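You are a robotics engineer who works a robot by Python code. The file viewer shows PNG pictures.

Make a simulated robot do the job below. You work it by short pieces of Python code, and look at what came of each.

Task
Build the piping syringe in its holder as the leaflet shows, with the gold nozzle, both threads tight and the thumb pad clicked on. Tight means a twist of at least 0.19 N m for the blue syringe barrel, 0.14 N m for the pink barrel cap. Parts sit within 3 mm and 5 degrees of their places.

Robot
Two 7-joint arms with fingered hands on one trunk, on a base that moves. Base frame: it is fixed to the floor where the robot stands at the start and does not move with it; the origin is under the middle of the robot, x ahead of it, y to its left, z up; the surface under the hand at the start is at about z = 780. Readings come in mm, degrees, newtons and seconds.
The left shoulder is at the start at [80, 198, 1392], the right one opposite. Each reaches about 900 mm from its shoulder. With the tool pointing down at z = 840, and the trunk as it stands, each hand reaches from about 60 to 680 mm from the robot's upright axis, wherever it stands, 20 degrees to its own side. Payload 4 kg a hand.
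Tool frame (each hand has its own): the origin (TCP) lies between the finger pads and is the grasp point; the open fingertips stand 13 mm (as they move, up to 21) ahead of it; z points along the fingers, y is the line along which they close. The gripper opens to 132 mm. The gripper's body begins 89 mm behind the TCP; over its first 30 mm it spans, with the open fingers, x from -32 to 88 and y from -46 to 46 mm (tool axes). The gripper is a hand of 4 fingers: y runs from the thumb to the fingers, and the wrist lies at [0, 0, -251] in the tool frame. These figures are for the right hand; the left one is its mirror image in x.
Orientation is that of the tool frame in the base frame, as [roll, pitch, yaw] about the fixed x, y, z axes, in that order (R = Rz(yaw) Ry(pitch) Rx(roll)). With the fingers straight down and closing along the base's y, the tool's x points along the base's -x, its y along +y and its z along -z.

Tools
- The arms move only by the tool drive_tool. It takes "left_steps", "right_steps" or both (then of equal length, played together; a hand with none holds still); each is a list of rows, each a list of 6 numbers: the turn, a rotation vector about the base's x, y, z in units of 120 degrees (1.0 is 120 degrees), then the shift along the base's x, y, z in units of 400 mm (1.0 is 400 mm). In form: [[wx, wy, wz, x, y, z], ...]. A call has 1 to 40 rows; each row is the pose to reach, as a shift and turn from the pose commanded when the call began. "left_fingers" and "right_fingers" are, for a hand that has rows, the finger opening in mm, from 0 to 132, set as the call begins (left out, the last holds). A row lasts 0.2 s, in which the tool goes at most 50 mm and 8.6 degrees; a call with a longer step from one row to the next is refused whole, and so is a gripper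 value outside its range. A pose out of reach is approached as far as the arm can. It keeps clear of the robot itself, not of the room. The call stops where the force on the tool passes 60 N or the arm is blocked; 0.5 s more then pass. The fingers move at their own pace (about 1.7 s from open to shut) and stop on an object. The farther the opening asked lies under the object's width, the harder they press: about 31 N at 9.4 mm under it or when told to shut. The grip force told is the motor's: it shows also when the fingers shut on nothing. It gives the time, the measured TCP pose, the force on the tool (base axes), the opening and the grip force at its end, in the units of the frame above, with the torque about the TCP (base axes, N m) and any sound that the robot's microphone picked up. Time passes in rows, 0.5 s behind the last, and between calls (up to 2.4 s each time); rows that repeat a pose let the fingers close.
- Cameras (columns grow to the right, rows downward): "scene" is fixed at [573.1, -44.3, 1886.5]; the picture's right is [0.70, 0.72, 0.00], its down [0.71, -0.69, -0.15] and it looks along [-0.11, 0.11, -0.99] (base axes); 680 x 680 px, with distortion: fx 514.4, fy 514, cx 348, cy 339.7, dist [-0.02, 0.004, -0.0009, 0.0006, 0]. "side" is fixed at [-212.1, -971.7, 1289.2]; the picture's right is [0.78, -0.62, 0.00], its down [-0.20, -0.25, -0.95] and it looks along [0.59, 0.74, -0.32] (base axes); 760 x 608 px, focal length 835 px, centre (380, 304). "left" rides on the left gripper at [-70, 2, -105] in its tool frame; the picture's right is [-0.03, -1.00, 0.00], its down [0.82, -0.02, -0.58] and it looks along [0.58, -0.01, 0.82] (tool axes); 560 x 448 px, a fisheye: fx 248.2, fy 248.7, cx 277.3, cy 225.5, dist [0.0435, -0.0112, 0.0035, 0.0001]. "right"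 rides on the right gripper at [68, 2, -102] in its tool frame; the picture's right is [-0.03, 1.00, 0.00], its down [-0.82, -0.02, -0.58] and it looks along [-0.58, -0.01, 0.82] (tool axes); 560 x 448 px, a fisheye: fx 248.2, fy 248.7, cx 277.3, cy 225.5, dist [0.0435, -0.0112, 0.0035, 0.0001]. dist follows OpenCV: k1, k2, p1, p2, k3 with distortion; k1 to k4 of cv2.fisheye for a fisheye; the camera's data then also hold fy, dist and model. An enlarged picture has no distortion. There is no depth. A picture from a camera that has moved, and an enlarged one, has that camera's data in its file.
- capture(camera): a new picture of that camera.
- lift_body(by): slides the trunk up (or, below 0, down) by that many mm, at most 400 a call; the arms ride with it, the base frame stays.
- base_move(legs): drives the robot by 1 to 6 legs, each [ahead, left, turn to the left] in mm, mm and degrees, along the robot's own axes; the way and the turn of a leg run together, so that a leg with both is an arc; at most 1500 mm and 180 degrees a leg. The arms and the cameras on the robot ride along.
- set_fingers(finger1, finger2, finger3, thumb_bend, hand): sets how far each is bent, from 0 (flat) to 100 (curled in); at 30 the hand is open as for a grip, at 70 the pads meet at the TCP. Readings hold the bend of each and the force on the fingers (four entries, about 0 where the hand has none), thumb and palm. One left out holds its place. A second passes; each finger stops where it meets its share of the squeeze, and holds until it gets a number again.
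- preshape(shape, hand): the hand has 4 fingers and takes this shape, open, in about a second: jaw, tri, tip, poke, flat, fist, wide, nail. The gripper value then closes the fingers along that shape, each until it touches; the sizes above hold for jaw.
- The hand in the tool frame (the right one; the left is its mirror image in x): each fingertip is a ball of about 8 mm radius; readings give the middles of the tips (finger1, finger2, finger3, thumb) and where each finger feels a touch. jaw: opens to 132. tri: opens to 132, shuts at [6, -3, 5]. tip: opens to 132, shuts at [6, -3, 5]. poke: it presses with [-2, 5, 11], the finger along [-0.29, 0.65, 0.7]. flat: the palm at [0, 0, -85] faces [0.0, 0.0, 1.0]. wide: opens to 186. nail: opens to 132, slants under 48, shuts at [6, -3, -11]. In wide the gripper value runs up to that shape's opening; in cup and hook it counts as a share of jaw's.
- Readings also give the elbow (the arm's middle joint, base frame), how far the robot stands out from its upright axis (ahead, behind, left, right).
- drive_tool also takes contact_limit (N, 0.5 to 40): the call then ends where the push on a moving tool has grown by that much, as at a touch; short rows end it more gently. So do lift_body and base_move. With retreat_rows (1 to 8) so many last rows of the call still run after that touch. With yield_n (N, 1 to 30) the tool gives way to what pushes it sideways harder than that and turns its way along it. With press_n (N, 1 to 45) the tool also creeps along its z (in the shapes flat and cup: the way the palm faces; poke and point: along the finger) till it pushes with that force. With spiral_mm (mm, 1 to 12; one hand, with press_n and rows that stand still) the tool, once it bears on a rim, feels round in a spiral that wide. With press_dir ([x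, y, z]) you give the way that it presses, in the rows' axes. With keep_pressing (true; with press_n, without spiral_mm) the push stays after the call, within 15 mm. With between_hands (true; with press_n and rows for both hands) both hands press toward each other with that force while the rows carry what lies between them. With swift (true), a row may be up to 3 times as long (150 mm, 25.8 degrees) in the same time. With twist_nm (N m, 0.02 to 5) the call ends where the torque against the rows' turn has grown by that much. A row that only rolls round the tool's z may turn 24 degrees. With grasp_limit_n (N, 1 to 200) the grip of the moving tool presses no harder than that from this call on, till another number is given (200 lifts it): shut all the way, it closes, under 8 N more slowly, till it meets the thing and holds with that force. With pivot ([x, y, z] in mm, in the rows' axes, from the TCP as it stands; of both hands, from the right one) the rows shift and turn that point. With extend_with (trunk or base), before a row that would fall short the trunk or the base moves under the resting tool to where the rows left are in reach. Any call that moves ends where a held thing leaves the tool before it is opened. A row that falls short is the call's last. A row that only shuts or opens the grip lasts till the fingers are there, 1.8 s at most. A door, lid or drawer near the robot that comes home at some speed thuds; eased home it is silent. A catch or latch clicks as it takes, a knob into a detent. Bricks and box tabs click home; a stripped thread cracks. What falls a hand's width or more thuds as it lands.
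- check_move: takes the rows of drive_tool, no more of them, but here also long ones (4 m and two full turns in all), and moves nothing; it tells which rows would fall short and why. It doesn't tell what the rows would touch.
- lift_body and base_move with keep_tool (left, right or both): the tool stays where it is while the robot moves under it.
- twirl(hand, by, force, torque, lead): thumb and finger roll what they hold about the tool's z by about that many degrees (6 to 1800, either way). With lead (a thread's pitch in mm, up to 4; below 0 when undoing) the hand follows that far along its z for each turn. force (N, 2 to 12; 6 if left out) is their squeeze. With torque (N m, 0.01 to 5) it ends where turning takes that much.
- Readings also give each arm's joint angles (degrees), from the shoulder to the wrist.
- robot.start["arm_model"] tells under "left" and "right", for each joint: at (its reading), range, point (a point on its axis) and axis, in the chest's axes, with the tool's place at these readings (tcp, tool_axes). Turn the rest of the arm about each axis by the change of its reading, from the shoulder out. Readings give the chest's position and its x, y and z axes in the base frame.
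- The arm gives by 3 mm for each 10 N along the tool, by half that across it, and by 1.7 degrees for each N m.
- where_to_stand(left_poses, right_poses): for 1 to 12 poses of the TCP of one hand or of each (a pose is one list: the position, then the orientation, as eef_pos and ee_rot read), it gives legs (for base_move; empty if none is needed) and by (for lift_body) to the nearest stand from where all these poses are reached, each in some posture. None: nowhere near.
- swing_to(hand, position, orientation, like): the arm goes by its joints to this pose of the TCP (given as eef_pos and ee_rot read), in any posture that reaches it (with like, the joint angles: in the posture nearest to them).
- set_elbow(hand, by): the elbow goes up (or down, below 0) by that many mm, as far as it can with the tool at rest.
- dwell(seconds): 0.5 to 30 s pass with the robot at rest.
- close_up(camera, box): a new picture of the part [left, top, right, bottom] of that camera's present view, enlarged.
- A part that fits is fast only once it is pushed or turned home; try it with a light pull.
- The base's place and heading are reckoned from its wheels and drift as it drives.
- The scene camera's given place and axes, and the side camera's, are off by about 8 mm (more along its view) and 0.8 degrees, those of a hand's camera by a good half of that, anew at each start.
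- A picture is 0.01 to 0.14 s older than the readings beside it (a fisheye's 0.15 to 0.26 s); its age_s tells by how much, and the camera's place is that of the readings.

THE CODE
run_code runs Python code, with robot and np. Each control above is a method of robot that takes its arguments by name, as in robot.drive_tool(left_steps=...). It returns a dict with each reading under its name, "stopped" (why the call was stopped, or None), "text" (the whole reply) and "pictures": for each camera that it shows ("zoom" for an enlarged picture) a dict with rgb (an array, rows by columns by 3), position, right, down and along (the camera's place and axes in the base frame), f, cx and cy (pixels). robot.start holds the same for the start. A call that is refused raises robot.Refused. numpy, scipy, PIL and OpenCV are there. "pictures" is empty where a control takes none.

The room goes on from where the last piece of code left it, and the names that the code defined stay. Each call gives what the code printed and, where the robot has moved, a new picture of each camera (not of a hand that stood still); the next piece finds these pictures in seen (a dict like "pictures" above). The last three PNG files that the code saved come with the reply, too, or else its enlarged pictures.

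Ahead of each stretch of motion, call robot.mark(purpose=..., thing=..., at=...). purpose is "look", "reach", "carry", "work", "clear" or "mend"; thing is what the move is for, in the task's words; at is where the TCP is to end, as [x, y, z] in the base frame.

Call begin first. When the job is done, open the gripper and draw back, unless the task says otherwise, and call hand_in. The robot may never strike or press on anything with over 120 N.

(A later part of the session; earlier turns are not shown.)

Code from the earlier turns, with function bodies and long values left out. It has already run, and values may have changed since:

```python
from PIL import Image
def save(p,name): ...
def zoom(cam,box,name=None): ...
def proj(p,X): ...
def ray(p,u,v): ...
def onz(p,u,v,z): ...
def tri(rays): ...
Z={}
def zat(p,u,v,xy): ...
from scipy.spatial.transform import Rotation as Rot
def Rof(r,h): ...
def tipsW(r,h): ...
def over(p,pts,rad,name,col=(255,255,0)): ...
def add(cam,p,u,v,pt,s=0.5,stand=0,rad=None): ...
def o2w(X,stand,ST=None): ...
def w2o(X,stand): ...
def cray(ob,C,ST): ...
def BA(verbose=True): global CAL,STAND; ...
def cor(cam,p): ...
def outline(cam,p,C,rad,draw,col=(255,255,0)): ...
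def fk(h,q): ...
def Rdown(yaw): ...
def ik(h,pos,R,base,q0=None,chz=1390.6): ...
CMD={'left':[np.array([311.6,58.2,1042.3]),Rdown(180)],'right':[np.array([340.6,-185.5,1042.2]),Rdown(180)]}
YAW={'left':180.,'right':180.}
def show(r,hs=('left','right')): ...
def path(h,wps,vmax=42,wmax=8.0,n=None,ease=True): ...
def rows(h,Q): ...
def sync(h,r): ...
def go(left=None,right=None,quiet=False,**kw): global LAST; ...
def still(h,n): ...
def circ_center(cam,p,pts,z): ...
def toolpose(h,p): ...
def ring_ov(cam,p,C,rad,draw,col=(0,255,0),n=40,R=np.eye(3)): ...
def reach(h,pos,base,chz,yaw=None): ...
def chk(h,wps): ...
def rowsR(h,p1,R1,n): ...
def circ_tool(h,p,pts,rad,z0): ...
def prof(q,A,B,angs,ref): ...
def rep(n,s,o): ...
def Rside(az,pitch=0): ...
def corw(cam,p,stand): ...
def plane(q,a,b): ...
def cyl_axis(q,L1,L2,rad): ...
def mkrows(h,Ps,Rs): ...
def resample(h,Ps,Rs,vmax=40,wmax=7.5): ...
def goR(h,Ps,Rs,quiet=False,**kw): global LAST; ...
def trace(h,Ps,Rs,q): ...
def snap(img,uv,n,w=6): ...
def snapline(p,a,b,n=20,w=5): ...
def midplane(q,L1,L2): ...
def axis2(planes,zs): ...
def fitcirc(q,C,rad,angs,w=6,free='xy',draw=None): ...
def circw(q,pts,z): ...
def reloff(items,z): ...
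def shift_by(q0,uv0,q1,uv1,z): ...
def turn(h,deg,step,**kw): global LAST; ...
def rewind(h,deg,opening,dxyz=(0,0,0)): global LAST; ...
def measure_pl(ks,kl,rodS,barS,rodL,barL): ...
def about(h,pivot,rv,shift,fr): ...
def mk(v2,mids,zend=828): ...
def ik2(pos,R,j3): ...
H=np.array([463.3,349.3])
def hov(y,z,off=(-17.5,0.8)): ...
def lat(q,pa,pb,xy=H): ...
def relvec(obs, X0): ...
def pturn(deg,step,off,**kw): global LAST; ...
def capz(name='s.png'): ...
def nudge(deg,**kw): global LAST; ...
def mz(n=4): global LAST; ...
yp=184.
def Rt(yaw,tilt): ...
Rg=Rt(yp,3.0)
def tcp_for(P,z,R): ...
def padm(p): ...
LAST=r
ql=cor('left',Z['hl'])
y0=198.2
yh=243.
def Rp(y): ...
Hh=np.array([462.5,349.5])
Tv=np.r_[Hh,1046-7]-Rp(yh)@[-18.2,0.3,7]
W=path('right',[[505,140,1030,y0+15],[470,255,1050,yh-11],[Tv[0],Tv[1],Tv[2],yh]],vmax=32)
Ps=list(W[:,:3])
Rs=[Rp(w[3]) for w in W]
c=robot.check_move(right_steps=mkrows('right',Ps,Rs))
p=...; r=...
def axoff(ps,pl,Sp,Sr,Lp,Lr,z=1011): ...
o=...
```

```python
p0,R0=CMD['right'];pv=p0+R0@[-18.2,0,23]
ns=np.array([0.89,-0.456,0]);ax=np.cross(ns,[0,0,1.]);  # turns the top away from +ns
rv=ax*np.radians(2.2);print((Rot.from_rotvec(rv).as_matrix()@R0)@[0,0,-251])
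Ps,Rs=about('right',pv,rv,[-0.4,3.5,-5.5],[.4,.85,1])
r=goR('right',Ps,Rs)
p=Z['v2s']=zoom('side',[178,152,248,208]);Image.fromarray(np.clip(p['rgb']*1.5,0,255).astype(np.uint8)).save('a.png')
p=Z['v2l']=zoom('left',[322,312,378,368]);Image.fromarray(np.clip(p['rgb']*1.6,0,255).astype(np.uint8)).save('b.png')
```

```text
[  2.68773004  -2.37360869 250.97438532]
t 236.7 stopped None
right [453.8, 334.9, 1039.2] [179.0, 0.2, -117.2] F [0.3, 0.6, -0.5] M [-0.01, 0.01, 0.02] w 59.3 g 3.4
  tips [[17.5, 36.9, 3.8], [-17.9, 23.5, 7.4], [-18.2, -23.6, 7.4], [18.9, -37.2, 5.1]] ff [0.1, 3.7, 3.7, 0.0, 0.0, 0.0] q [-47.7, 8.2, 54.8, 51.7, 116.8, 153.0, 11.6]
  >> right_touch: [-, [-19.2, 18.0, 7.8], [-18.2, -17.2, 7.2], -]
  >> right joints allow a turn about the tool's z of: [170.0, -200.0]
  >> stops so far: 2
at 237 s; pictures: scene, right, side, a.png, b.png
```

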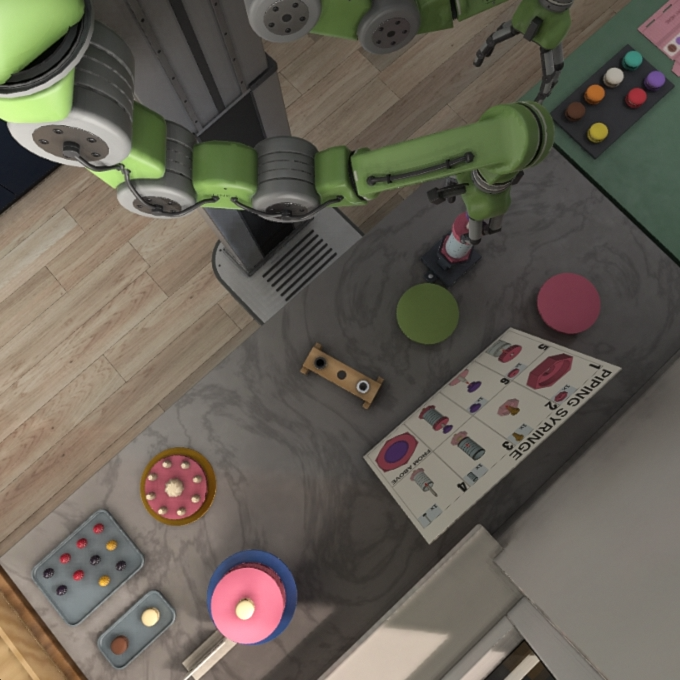

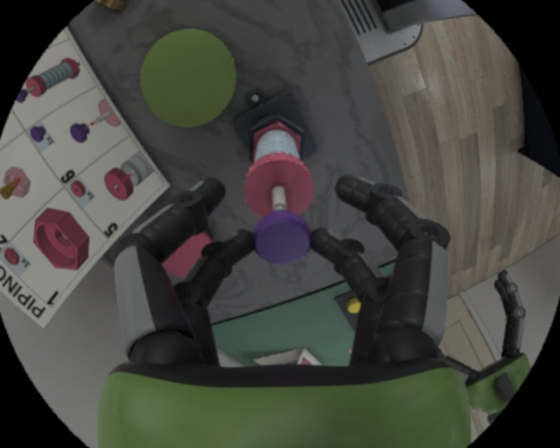

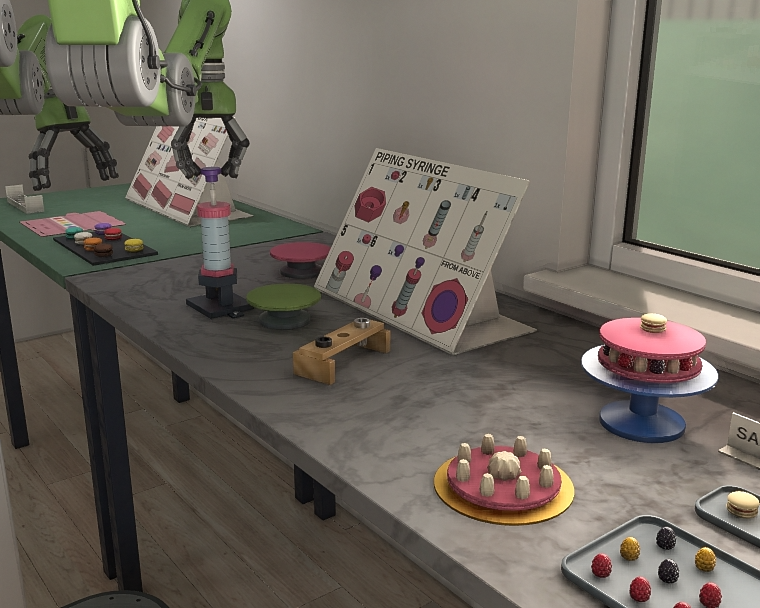

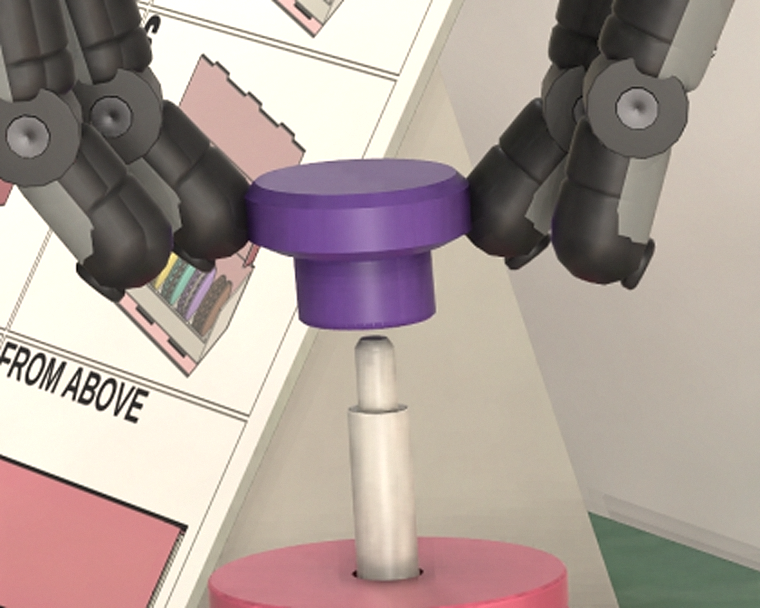

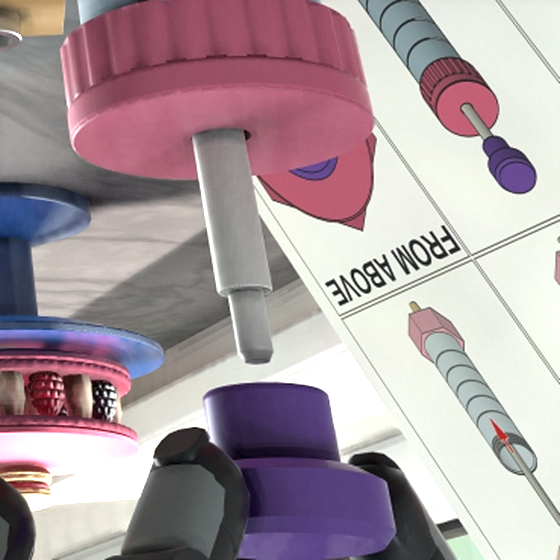

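```python
o=axoff(Z['v2s'],Z['v2l'],[((295.5,262),(298.5,315)),((434,260),(436.5,312))],[((349.5,415),(356,560)),((408.5,415),(417,560))],[((204,398),(207,428)),((329,400),(339,455))],[((193,145),(216,280)),((245,145),(270,280))])
o=axoff(Z['v2s'],Z['v2l'],[((247,202),(249,230)),((469,196),(470,224))],[((355.5,352),(358,403)),((394,352),(396.5,403))],[((204,398),(207,428)),((329,400),(339,455))],[((229,302),(237,350)),((264,302),(272,350))])
```

```text
side [-0.81 -0.62] [1023.9 1015.4] tilt -1.3
side [-0.16 -0.36] [998.7 974.8] tilt 0.5
left [0.02 0.38] [1018.2 1024.8] tilt 3.1
left [0.77 0.66] [974.5 998.6] tilt -0.3
side [-0.53 -0.62] [1034.  1029.4] tilt 1.0
side [-0.13 -0.15] [1009.  1000.7] tilt 0.2
left [0.02 0.38] [1018.2 1024.8] tilt 3.1
left [0.65 0.72] [1002.3 1010.3] tilt 0.5
at 237 s; pictures: none, as the robot has not moved
```

```python
p0,R0=CMD['right'];z0=p0[2]
Ps=[p0+[0,-0.9,-d] for d in (1,2.2,3.4,4.6,6,7.5,9,10.5,12,13.5,15,16.5,17.5)]
r=robot.drive_tool(right_steps=mkrows('right',Ps,[R0]*len(Ps)),contact_limit=3);LAST=r;show(r,['right'])
CMD['right']=[np.r_[Ps[-1][:2],r['right_eef_pos'][2]],R0]
p=Z['v3s']=zoom('side',[178,152,248,208]);Image.fromarray(np.clip(p['rgb']*1.5,0,255).astype(np.uint8)).save('a.png')
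p=Z['v3l']=zoom('left',[322,312,378,368]);Image.fromarray(np.clip(p['rgb']*1.6,0,255).astype(np.uint8)).save('b.png')
```

```text
t 240.3 stopped stopped in row 13 (right hand): the force on the tool changed by as much as was asked; the commanded pose now lies on the row's line, as far along as the tool got
right [454.0, 336.5, 1023.6] [178.9, 0.4, -117.2] F [-0.5, -0.2, 0.2] M [0.05, 0.04, 0.0] w 59.3 g 3.6
  tips [[17.5, 36.9, 3.8], [-17.9, 23.5, 7.4], [-18.2, -23.6, 7.4], [18.9, -37.2, 5.1]] ff [0.0, 3.8, 3.8, 0.1, 0.1, 0.0] q [-47.6, 8.8, 51.0, 53.9, 119.2, 150.2, 14.0]
  >> right_touch: [-, [-18.5, 18.0, 6.6], [-18.4, -17.7, 7.6], -]
  >> right joints allow a turn about the tool's z of: [170.0, -200.0]
  >> heard: snap
  >> stops so far: 2
  >> stopped in row 13 (right hand): the force on the tool changed by as much as was asked; the commanded pose now lies on the row's line, as far along as the tool got
at 240 s; pictures: scene, right, side, a.png, b.png
```

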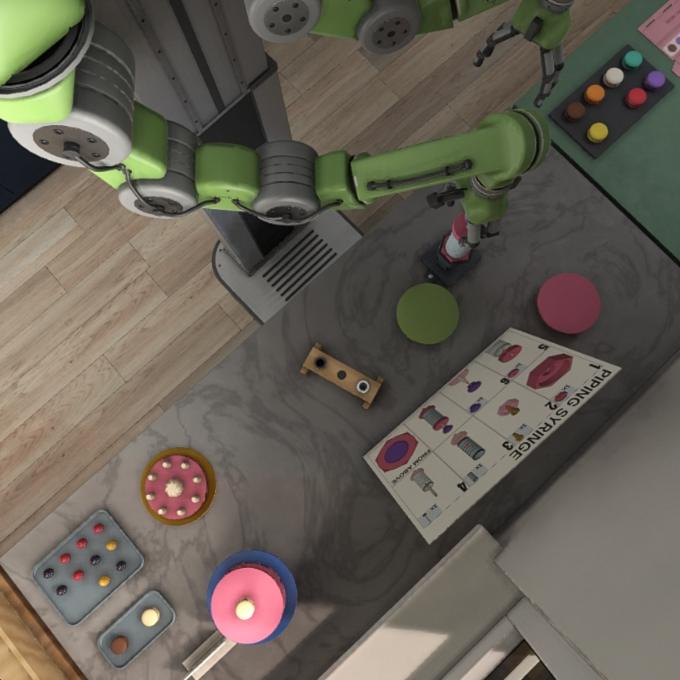

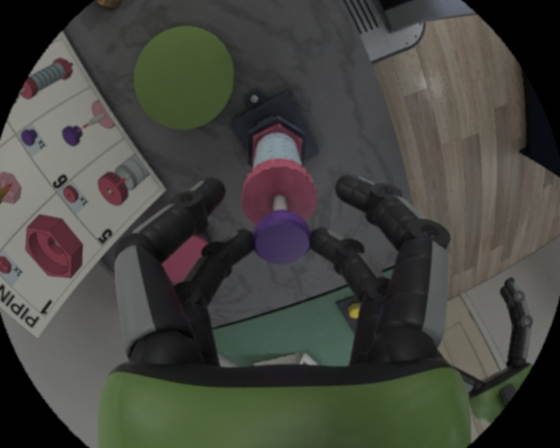

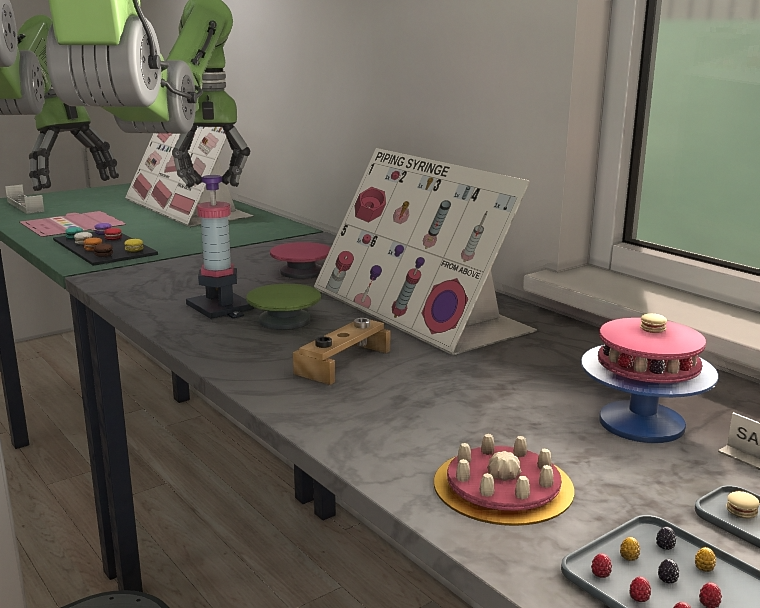

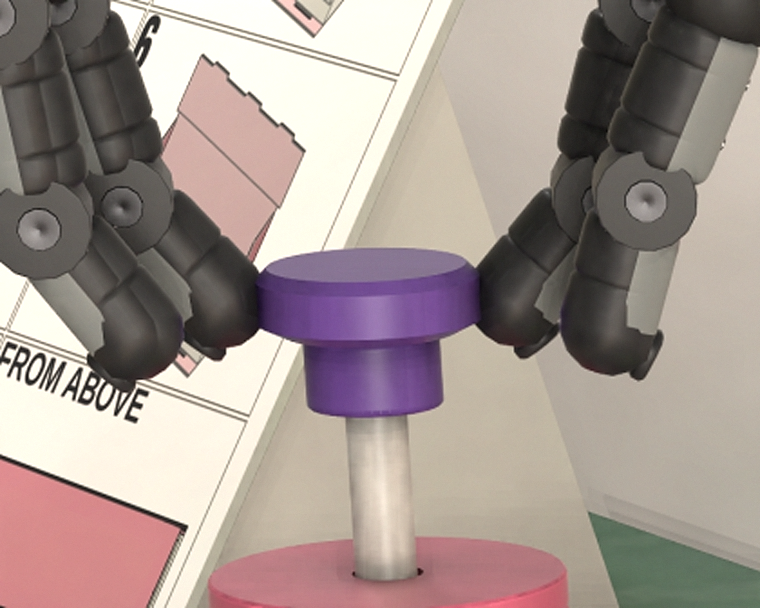

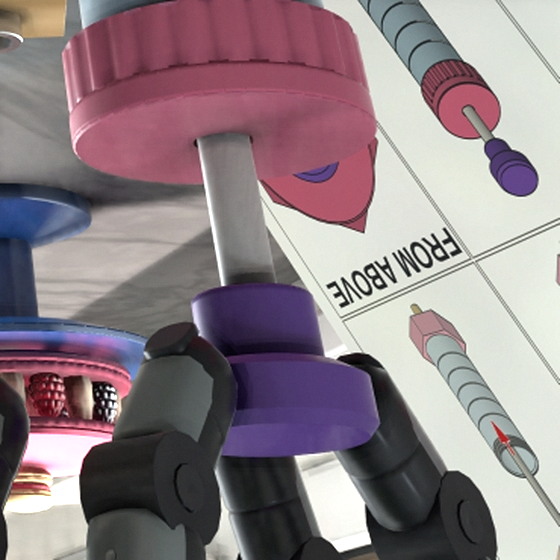

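```python
robot.mark(purpose='work',thing='purple thumb pad',at=[454,336,1024])
p0,R0=CMD['right']
r=goR('right',[p0+[0,0,d] for d in (1.5,3,4.5)],[R0]*3,contact_limit=3)
p=Z['v4s']=zoom('side',[178,152,248,208]);Image.fromarray(np.clip(p['rgb']*1.5,0,255).astype(np.uint8)).save('a.png')
p=Z['v4l']=zoom('left',[322,312,378,368]);Image.fromarray(np.clip(p['rgb']*1.6,0,255).astype(np.uint8)).save('b.png')
```

```text
t 241.4 stopped None
right [453.3, 336.9, 1028.7] [179.1, 0.4, -117.2] F [-0.2, -0.6, -1.0] M [0.01, -0.01, 0.01] w 59.3 g 3.9
  tips [[17.5, 36.9, 3.8], [-17.9, 23.5, 7.4], [-18.2, -23.6, 7.4], [18.9, -37.2, 5.1]] ff [0.1, 3.6, 3.7, 0.0, 0.0, 0.0] q [-47.7, 8.7, 51.9, 53.4, 118.5, 151.0, 13.4]
  >> right_touch: [-, [-17.6, 17.4, 6.6], [-18.0, -18.3, 7.7], -]
  >> right joints allow a turn about the tool's z of: [170.0, -200.0]
  >> stops so far: 2
at 241 s; pictures: scene, right, side, a.png, b.png
```

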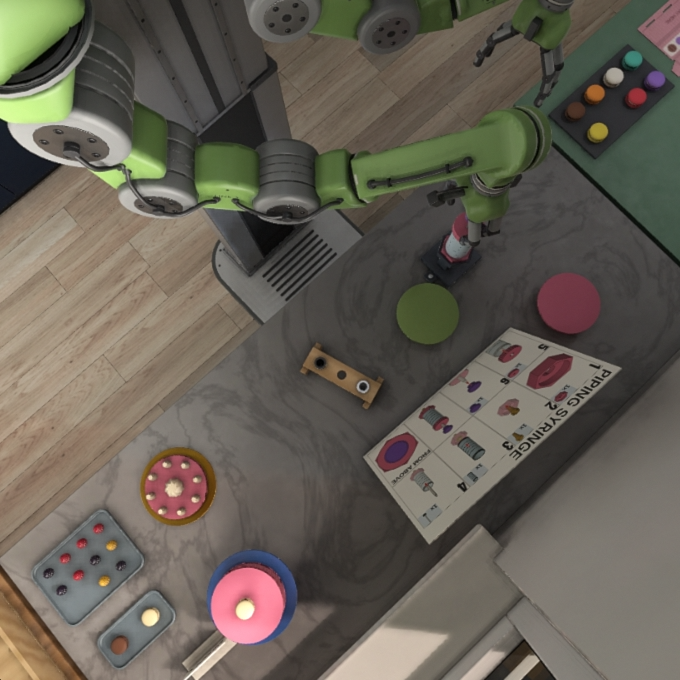

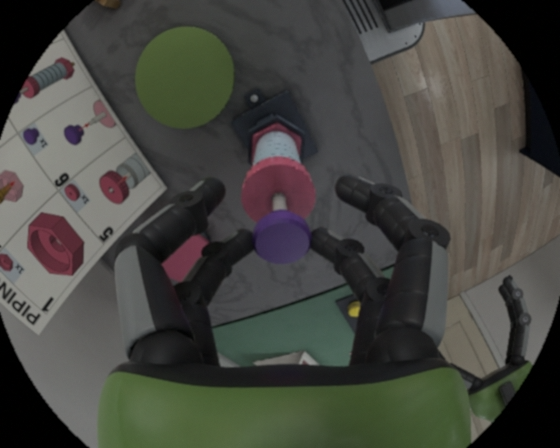

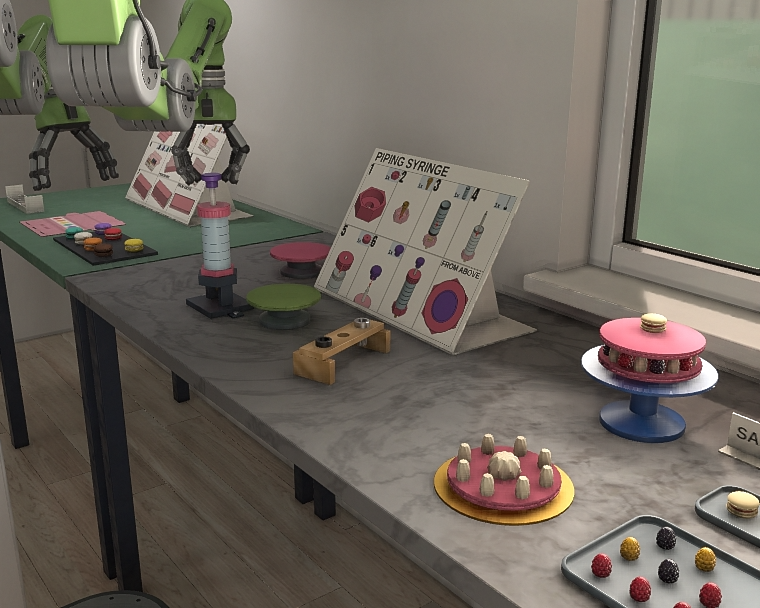

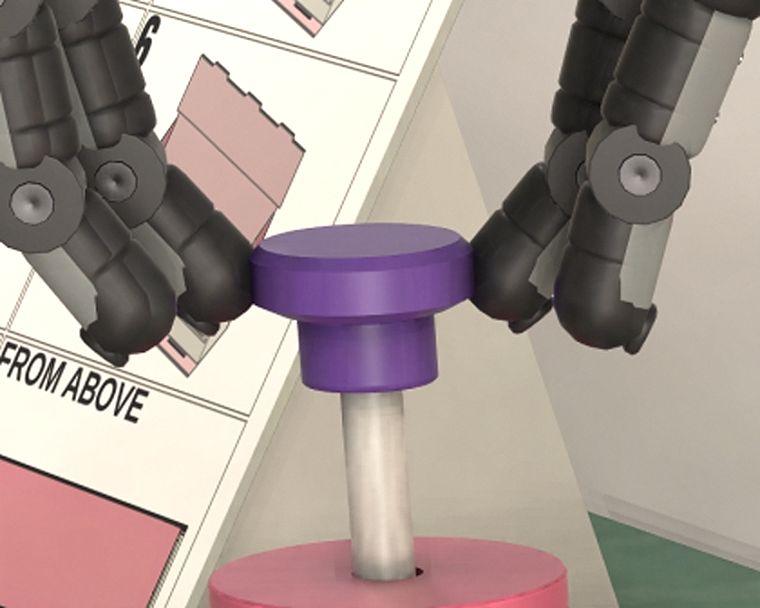

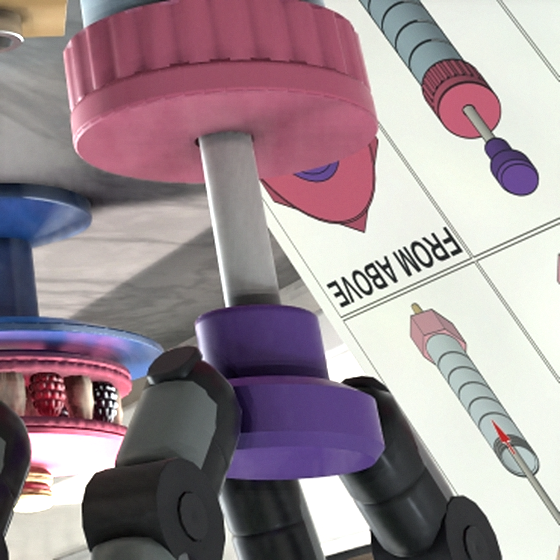

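```python
p0,R0=CMD['right']
Ps=[p0+[0.4,-0.6,-d] for d in (1.5,3,4.2,5.2,6,6.7,7.4,8)]
r=robot.drive_tool(right_steps=mkrows('right',Ps,[R0]*len(Ps)),contact_limit=4);LAST=r;show(r,['right'])
CMD['right']=[np.r_[Ps[-1][:2],r['right_eef_pos'][2]],R0]
p=Z['v5s']=zoom('side',[178,152,248,208]);Image.fromarray(np.clip(p['rgb']*1.5,0,255).astype(np.uint8)).save('a.png')
```

```text
t 243.4 stopped stopped in row 8 (right hand): the force on the tool changed by as much as was asked; the commanded pose now lies on the row's line, as far along as the tool got
right [454.0, 335.1, 1024.1] [179.1, 0.4, -117.2] F [-0.6, -0.8, 1.4] M [0.05, -0.01, 0.01] w 59.3 g 4.0
  tips [[17.5, 36.9, 3.8], [-17.9, 23.5, 7.4], [-18.2, -23.6, 7.4], [18.9, -37.2, 5.1]] ff [0.0, 4.0, 4.1, 0.0, 0.0, 0.0] q [-47.5, 8.2, 51.2, 54.4, 119.1, 150.3, 13.9]
  >> right_touch: [-, [-17.7, 18.2, 7.6], [-17.7, -17.6, 6.7], -]
  >> right joints allow a turn about the tool's z of: [170.0, -200.0]
  >> stops so far: 2
  >> stopped in row 8 (right hand): the force on the tool changed by as much as was asked; the commanded pose now lies on the row's line, as far along as the tool got
at 243 s; pictures: scene, right, side, a.png
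```

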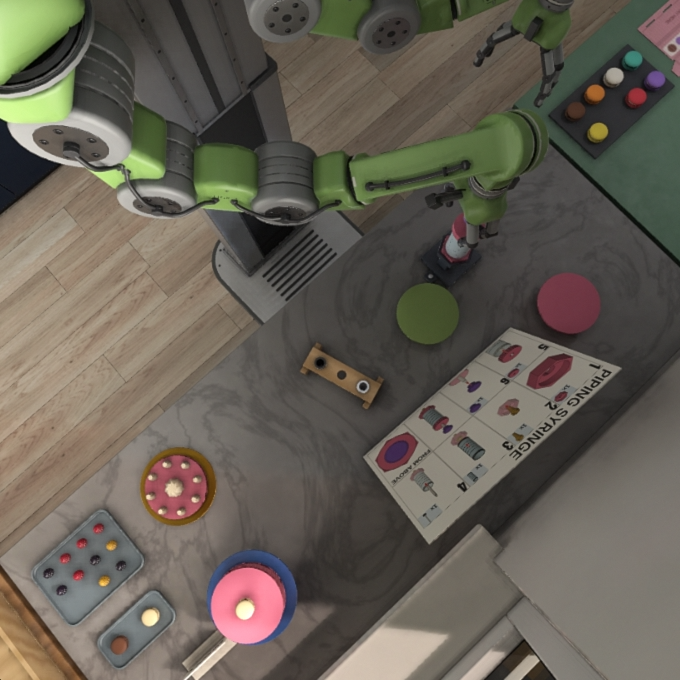

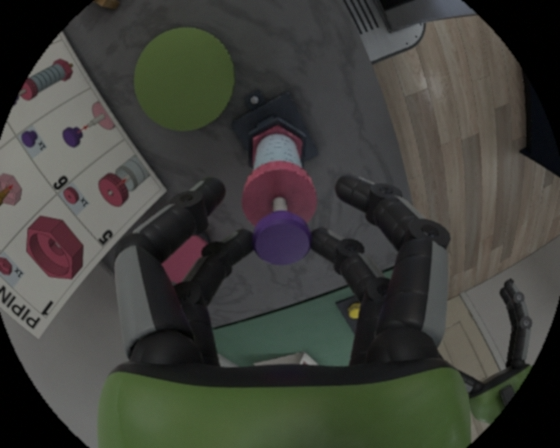

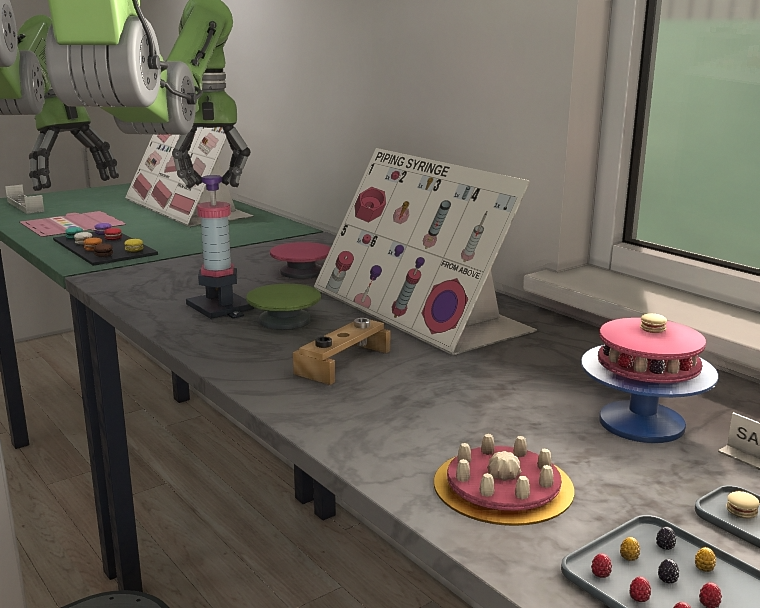

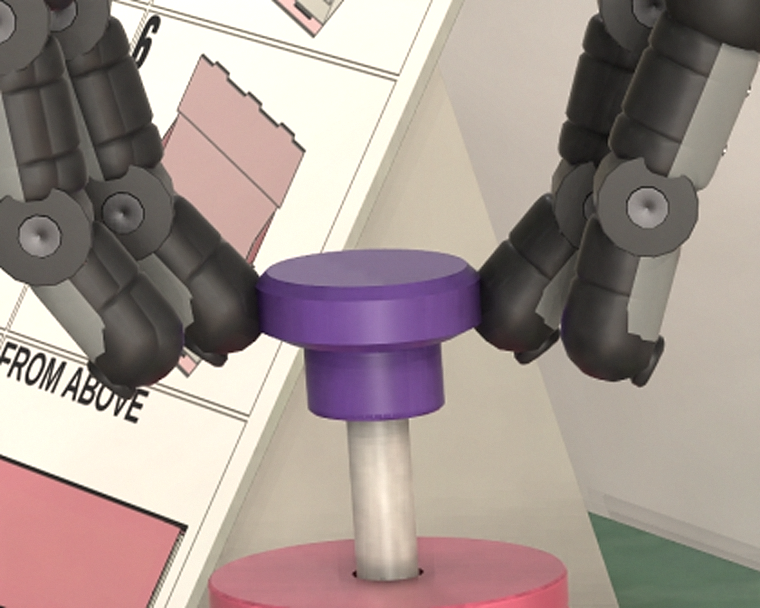

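```python
p0,R0=CMD['right'];YAW['right']=yh
W=path('right',[[p0[0],p0[1]-1,1046,yh],[p0[0],p0[1]-30,1060,yh],[470,180,1055,yh]],vmax=28)
Ps=[p0.copy()]+list(W[:,:3]);Rs=[R0]*len(Ps);print(np.round(Ps))
c=robot.check_move(right_steps=mkrows('right',Ps,Rs));print(c['text'][:300])
if c['text'].startswith('every row'):
    robot.mark(purpose='clear',thing='purple thumb pad',at=[470,180,1055])
    r=goR('right',Ps,Rs,right_fingers=80)
    p=Z['Fs']=zoom('side',[130,165,320,330]);Image.fromarray(np.clip(p['rgb']*1.4,0,255).astype(np.uint8)).save('a.png')
    p=Z['Fl']=zoom('left',[270,195,430,365]);Image.fromarray(np.clip(p['rgb'][::-1,::-1]*1.5,0,255).astype(np.uint8)).save('b.png')
    p=Z['Fc']=zoom('side',[305,140,535,360]);Image.fromarray(np.clip(p['rgb']*1.4,0,255).astype(np.uint8)).save('c.png')
```

```text
[[ 454.  335. 1024.]
 [ 454.  335. 1038.]
 [ 454.  322. 1056.]
 [ 454.  299. 1060.]
 [ 455.  274. 1060.]
 [ 458.  250. 1060.]
 [ 461.  226. 1059.]
 [ 466.  201. 1057.]
 [ 469.  186. 1056.]
 [ 470.  180. 1055.]]
every row is in reach
right fingertips at the last pose, as now bent (base frame): [[429.0, 181.0, 1050.0], [457.0, 207.0, 1048.0], [499.0, 185.0, 1047.0], [494.0, 146.0, 1049.0]]
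t 246.9 stopped None
right [469.4, 180.0, 1054.3] [178.8, 0.3, -117.2] F [0.2, -1.1, 0.6] M [-0.02, 0.02, 0.01] w 81.1 g 0.1
  tips [[18.4, 48.6, 4.8], [-18.3, 48.0, 5.9], [-17.1, -47.9, 5.7], [19.4, -48.4, 4.0]] ff [0.0, 0.0, 0.0, 0.0, 0.1, 0.1] q [-30.5, -20.7, 82.1, 55.4, 110.7, 159.9, -11.6]
  >> right joints allow a turn about the tool's z of: [180.0, -170.0]
  >> stops so far: 2
at 247 s; pictures: scene, right, side, a.png, b.png, c.png
```

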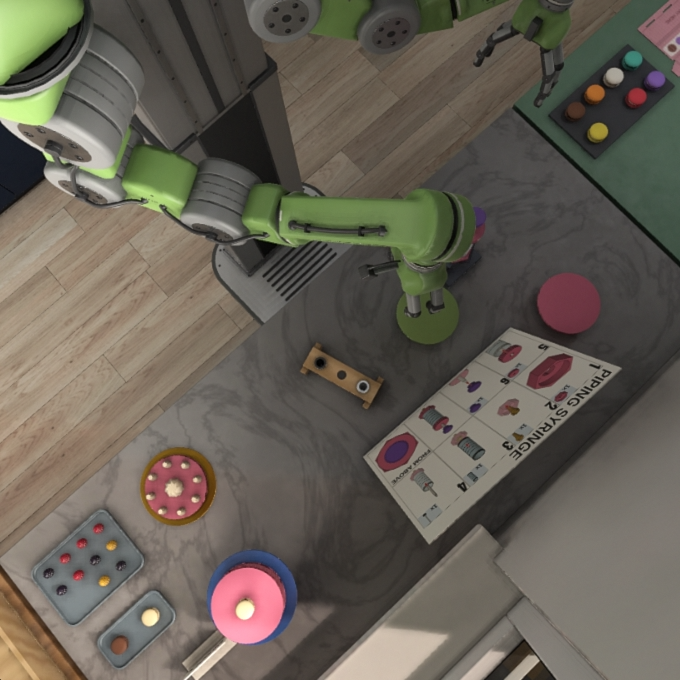

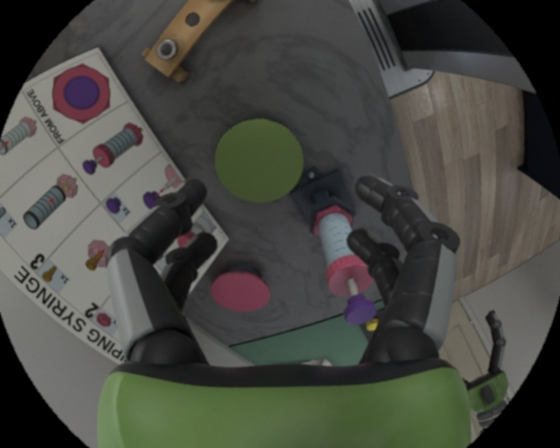

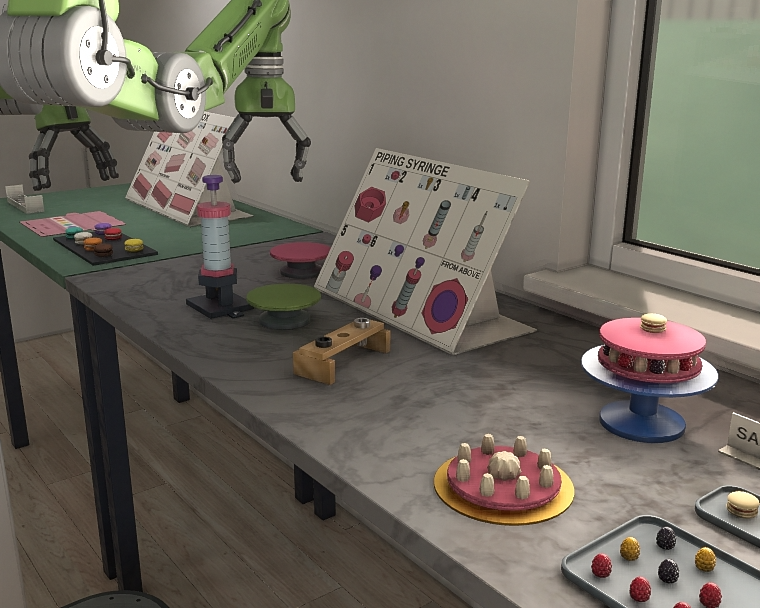

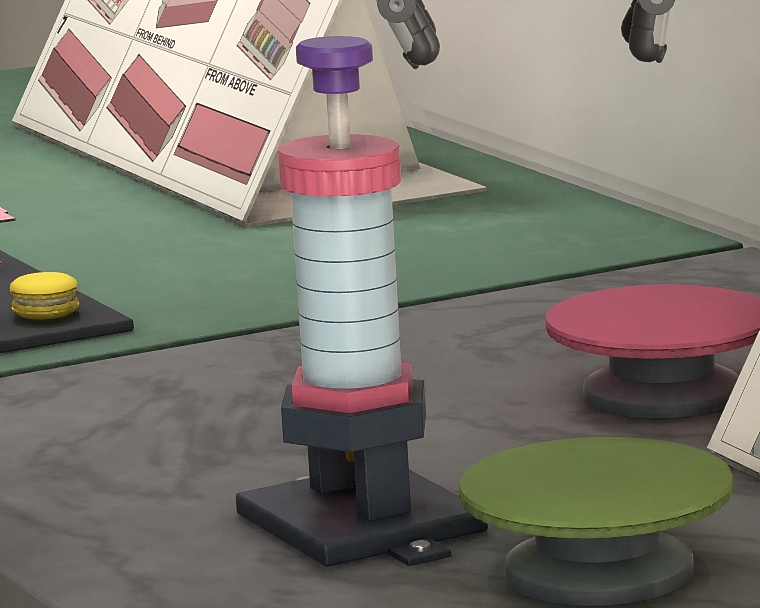

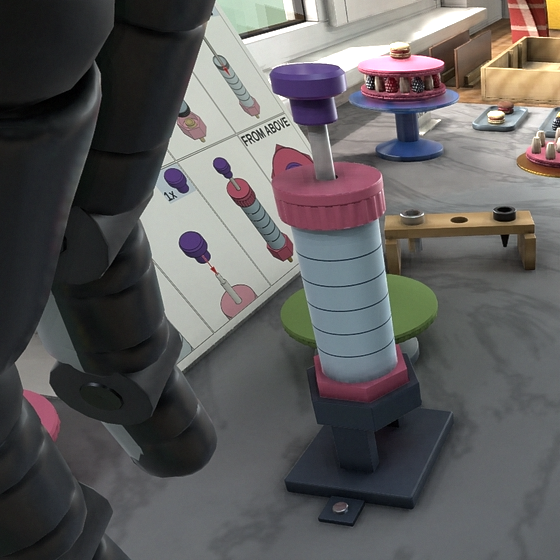

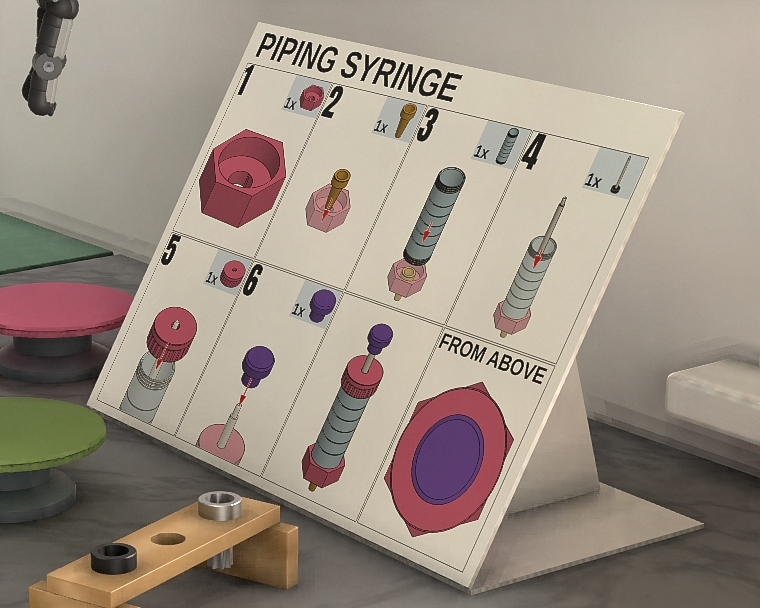

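Request:
hand_in()

```text
Handed in.
```

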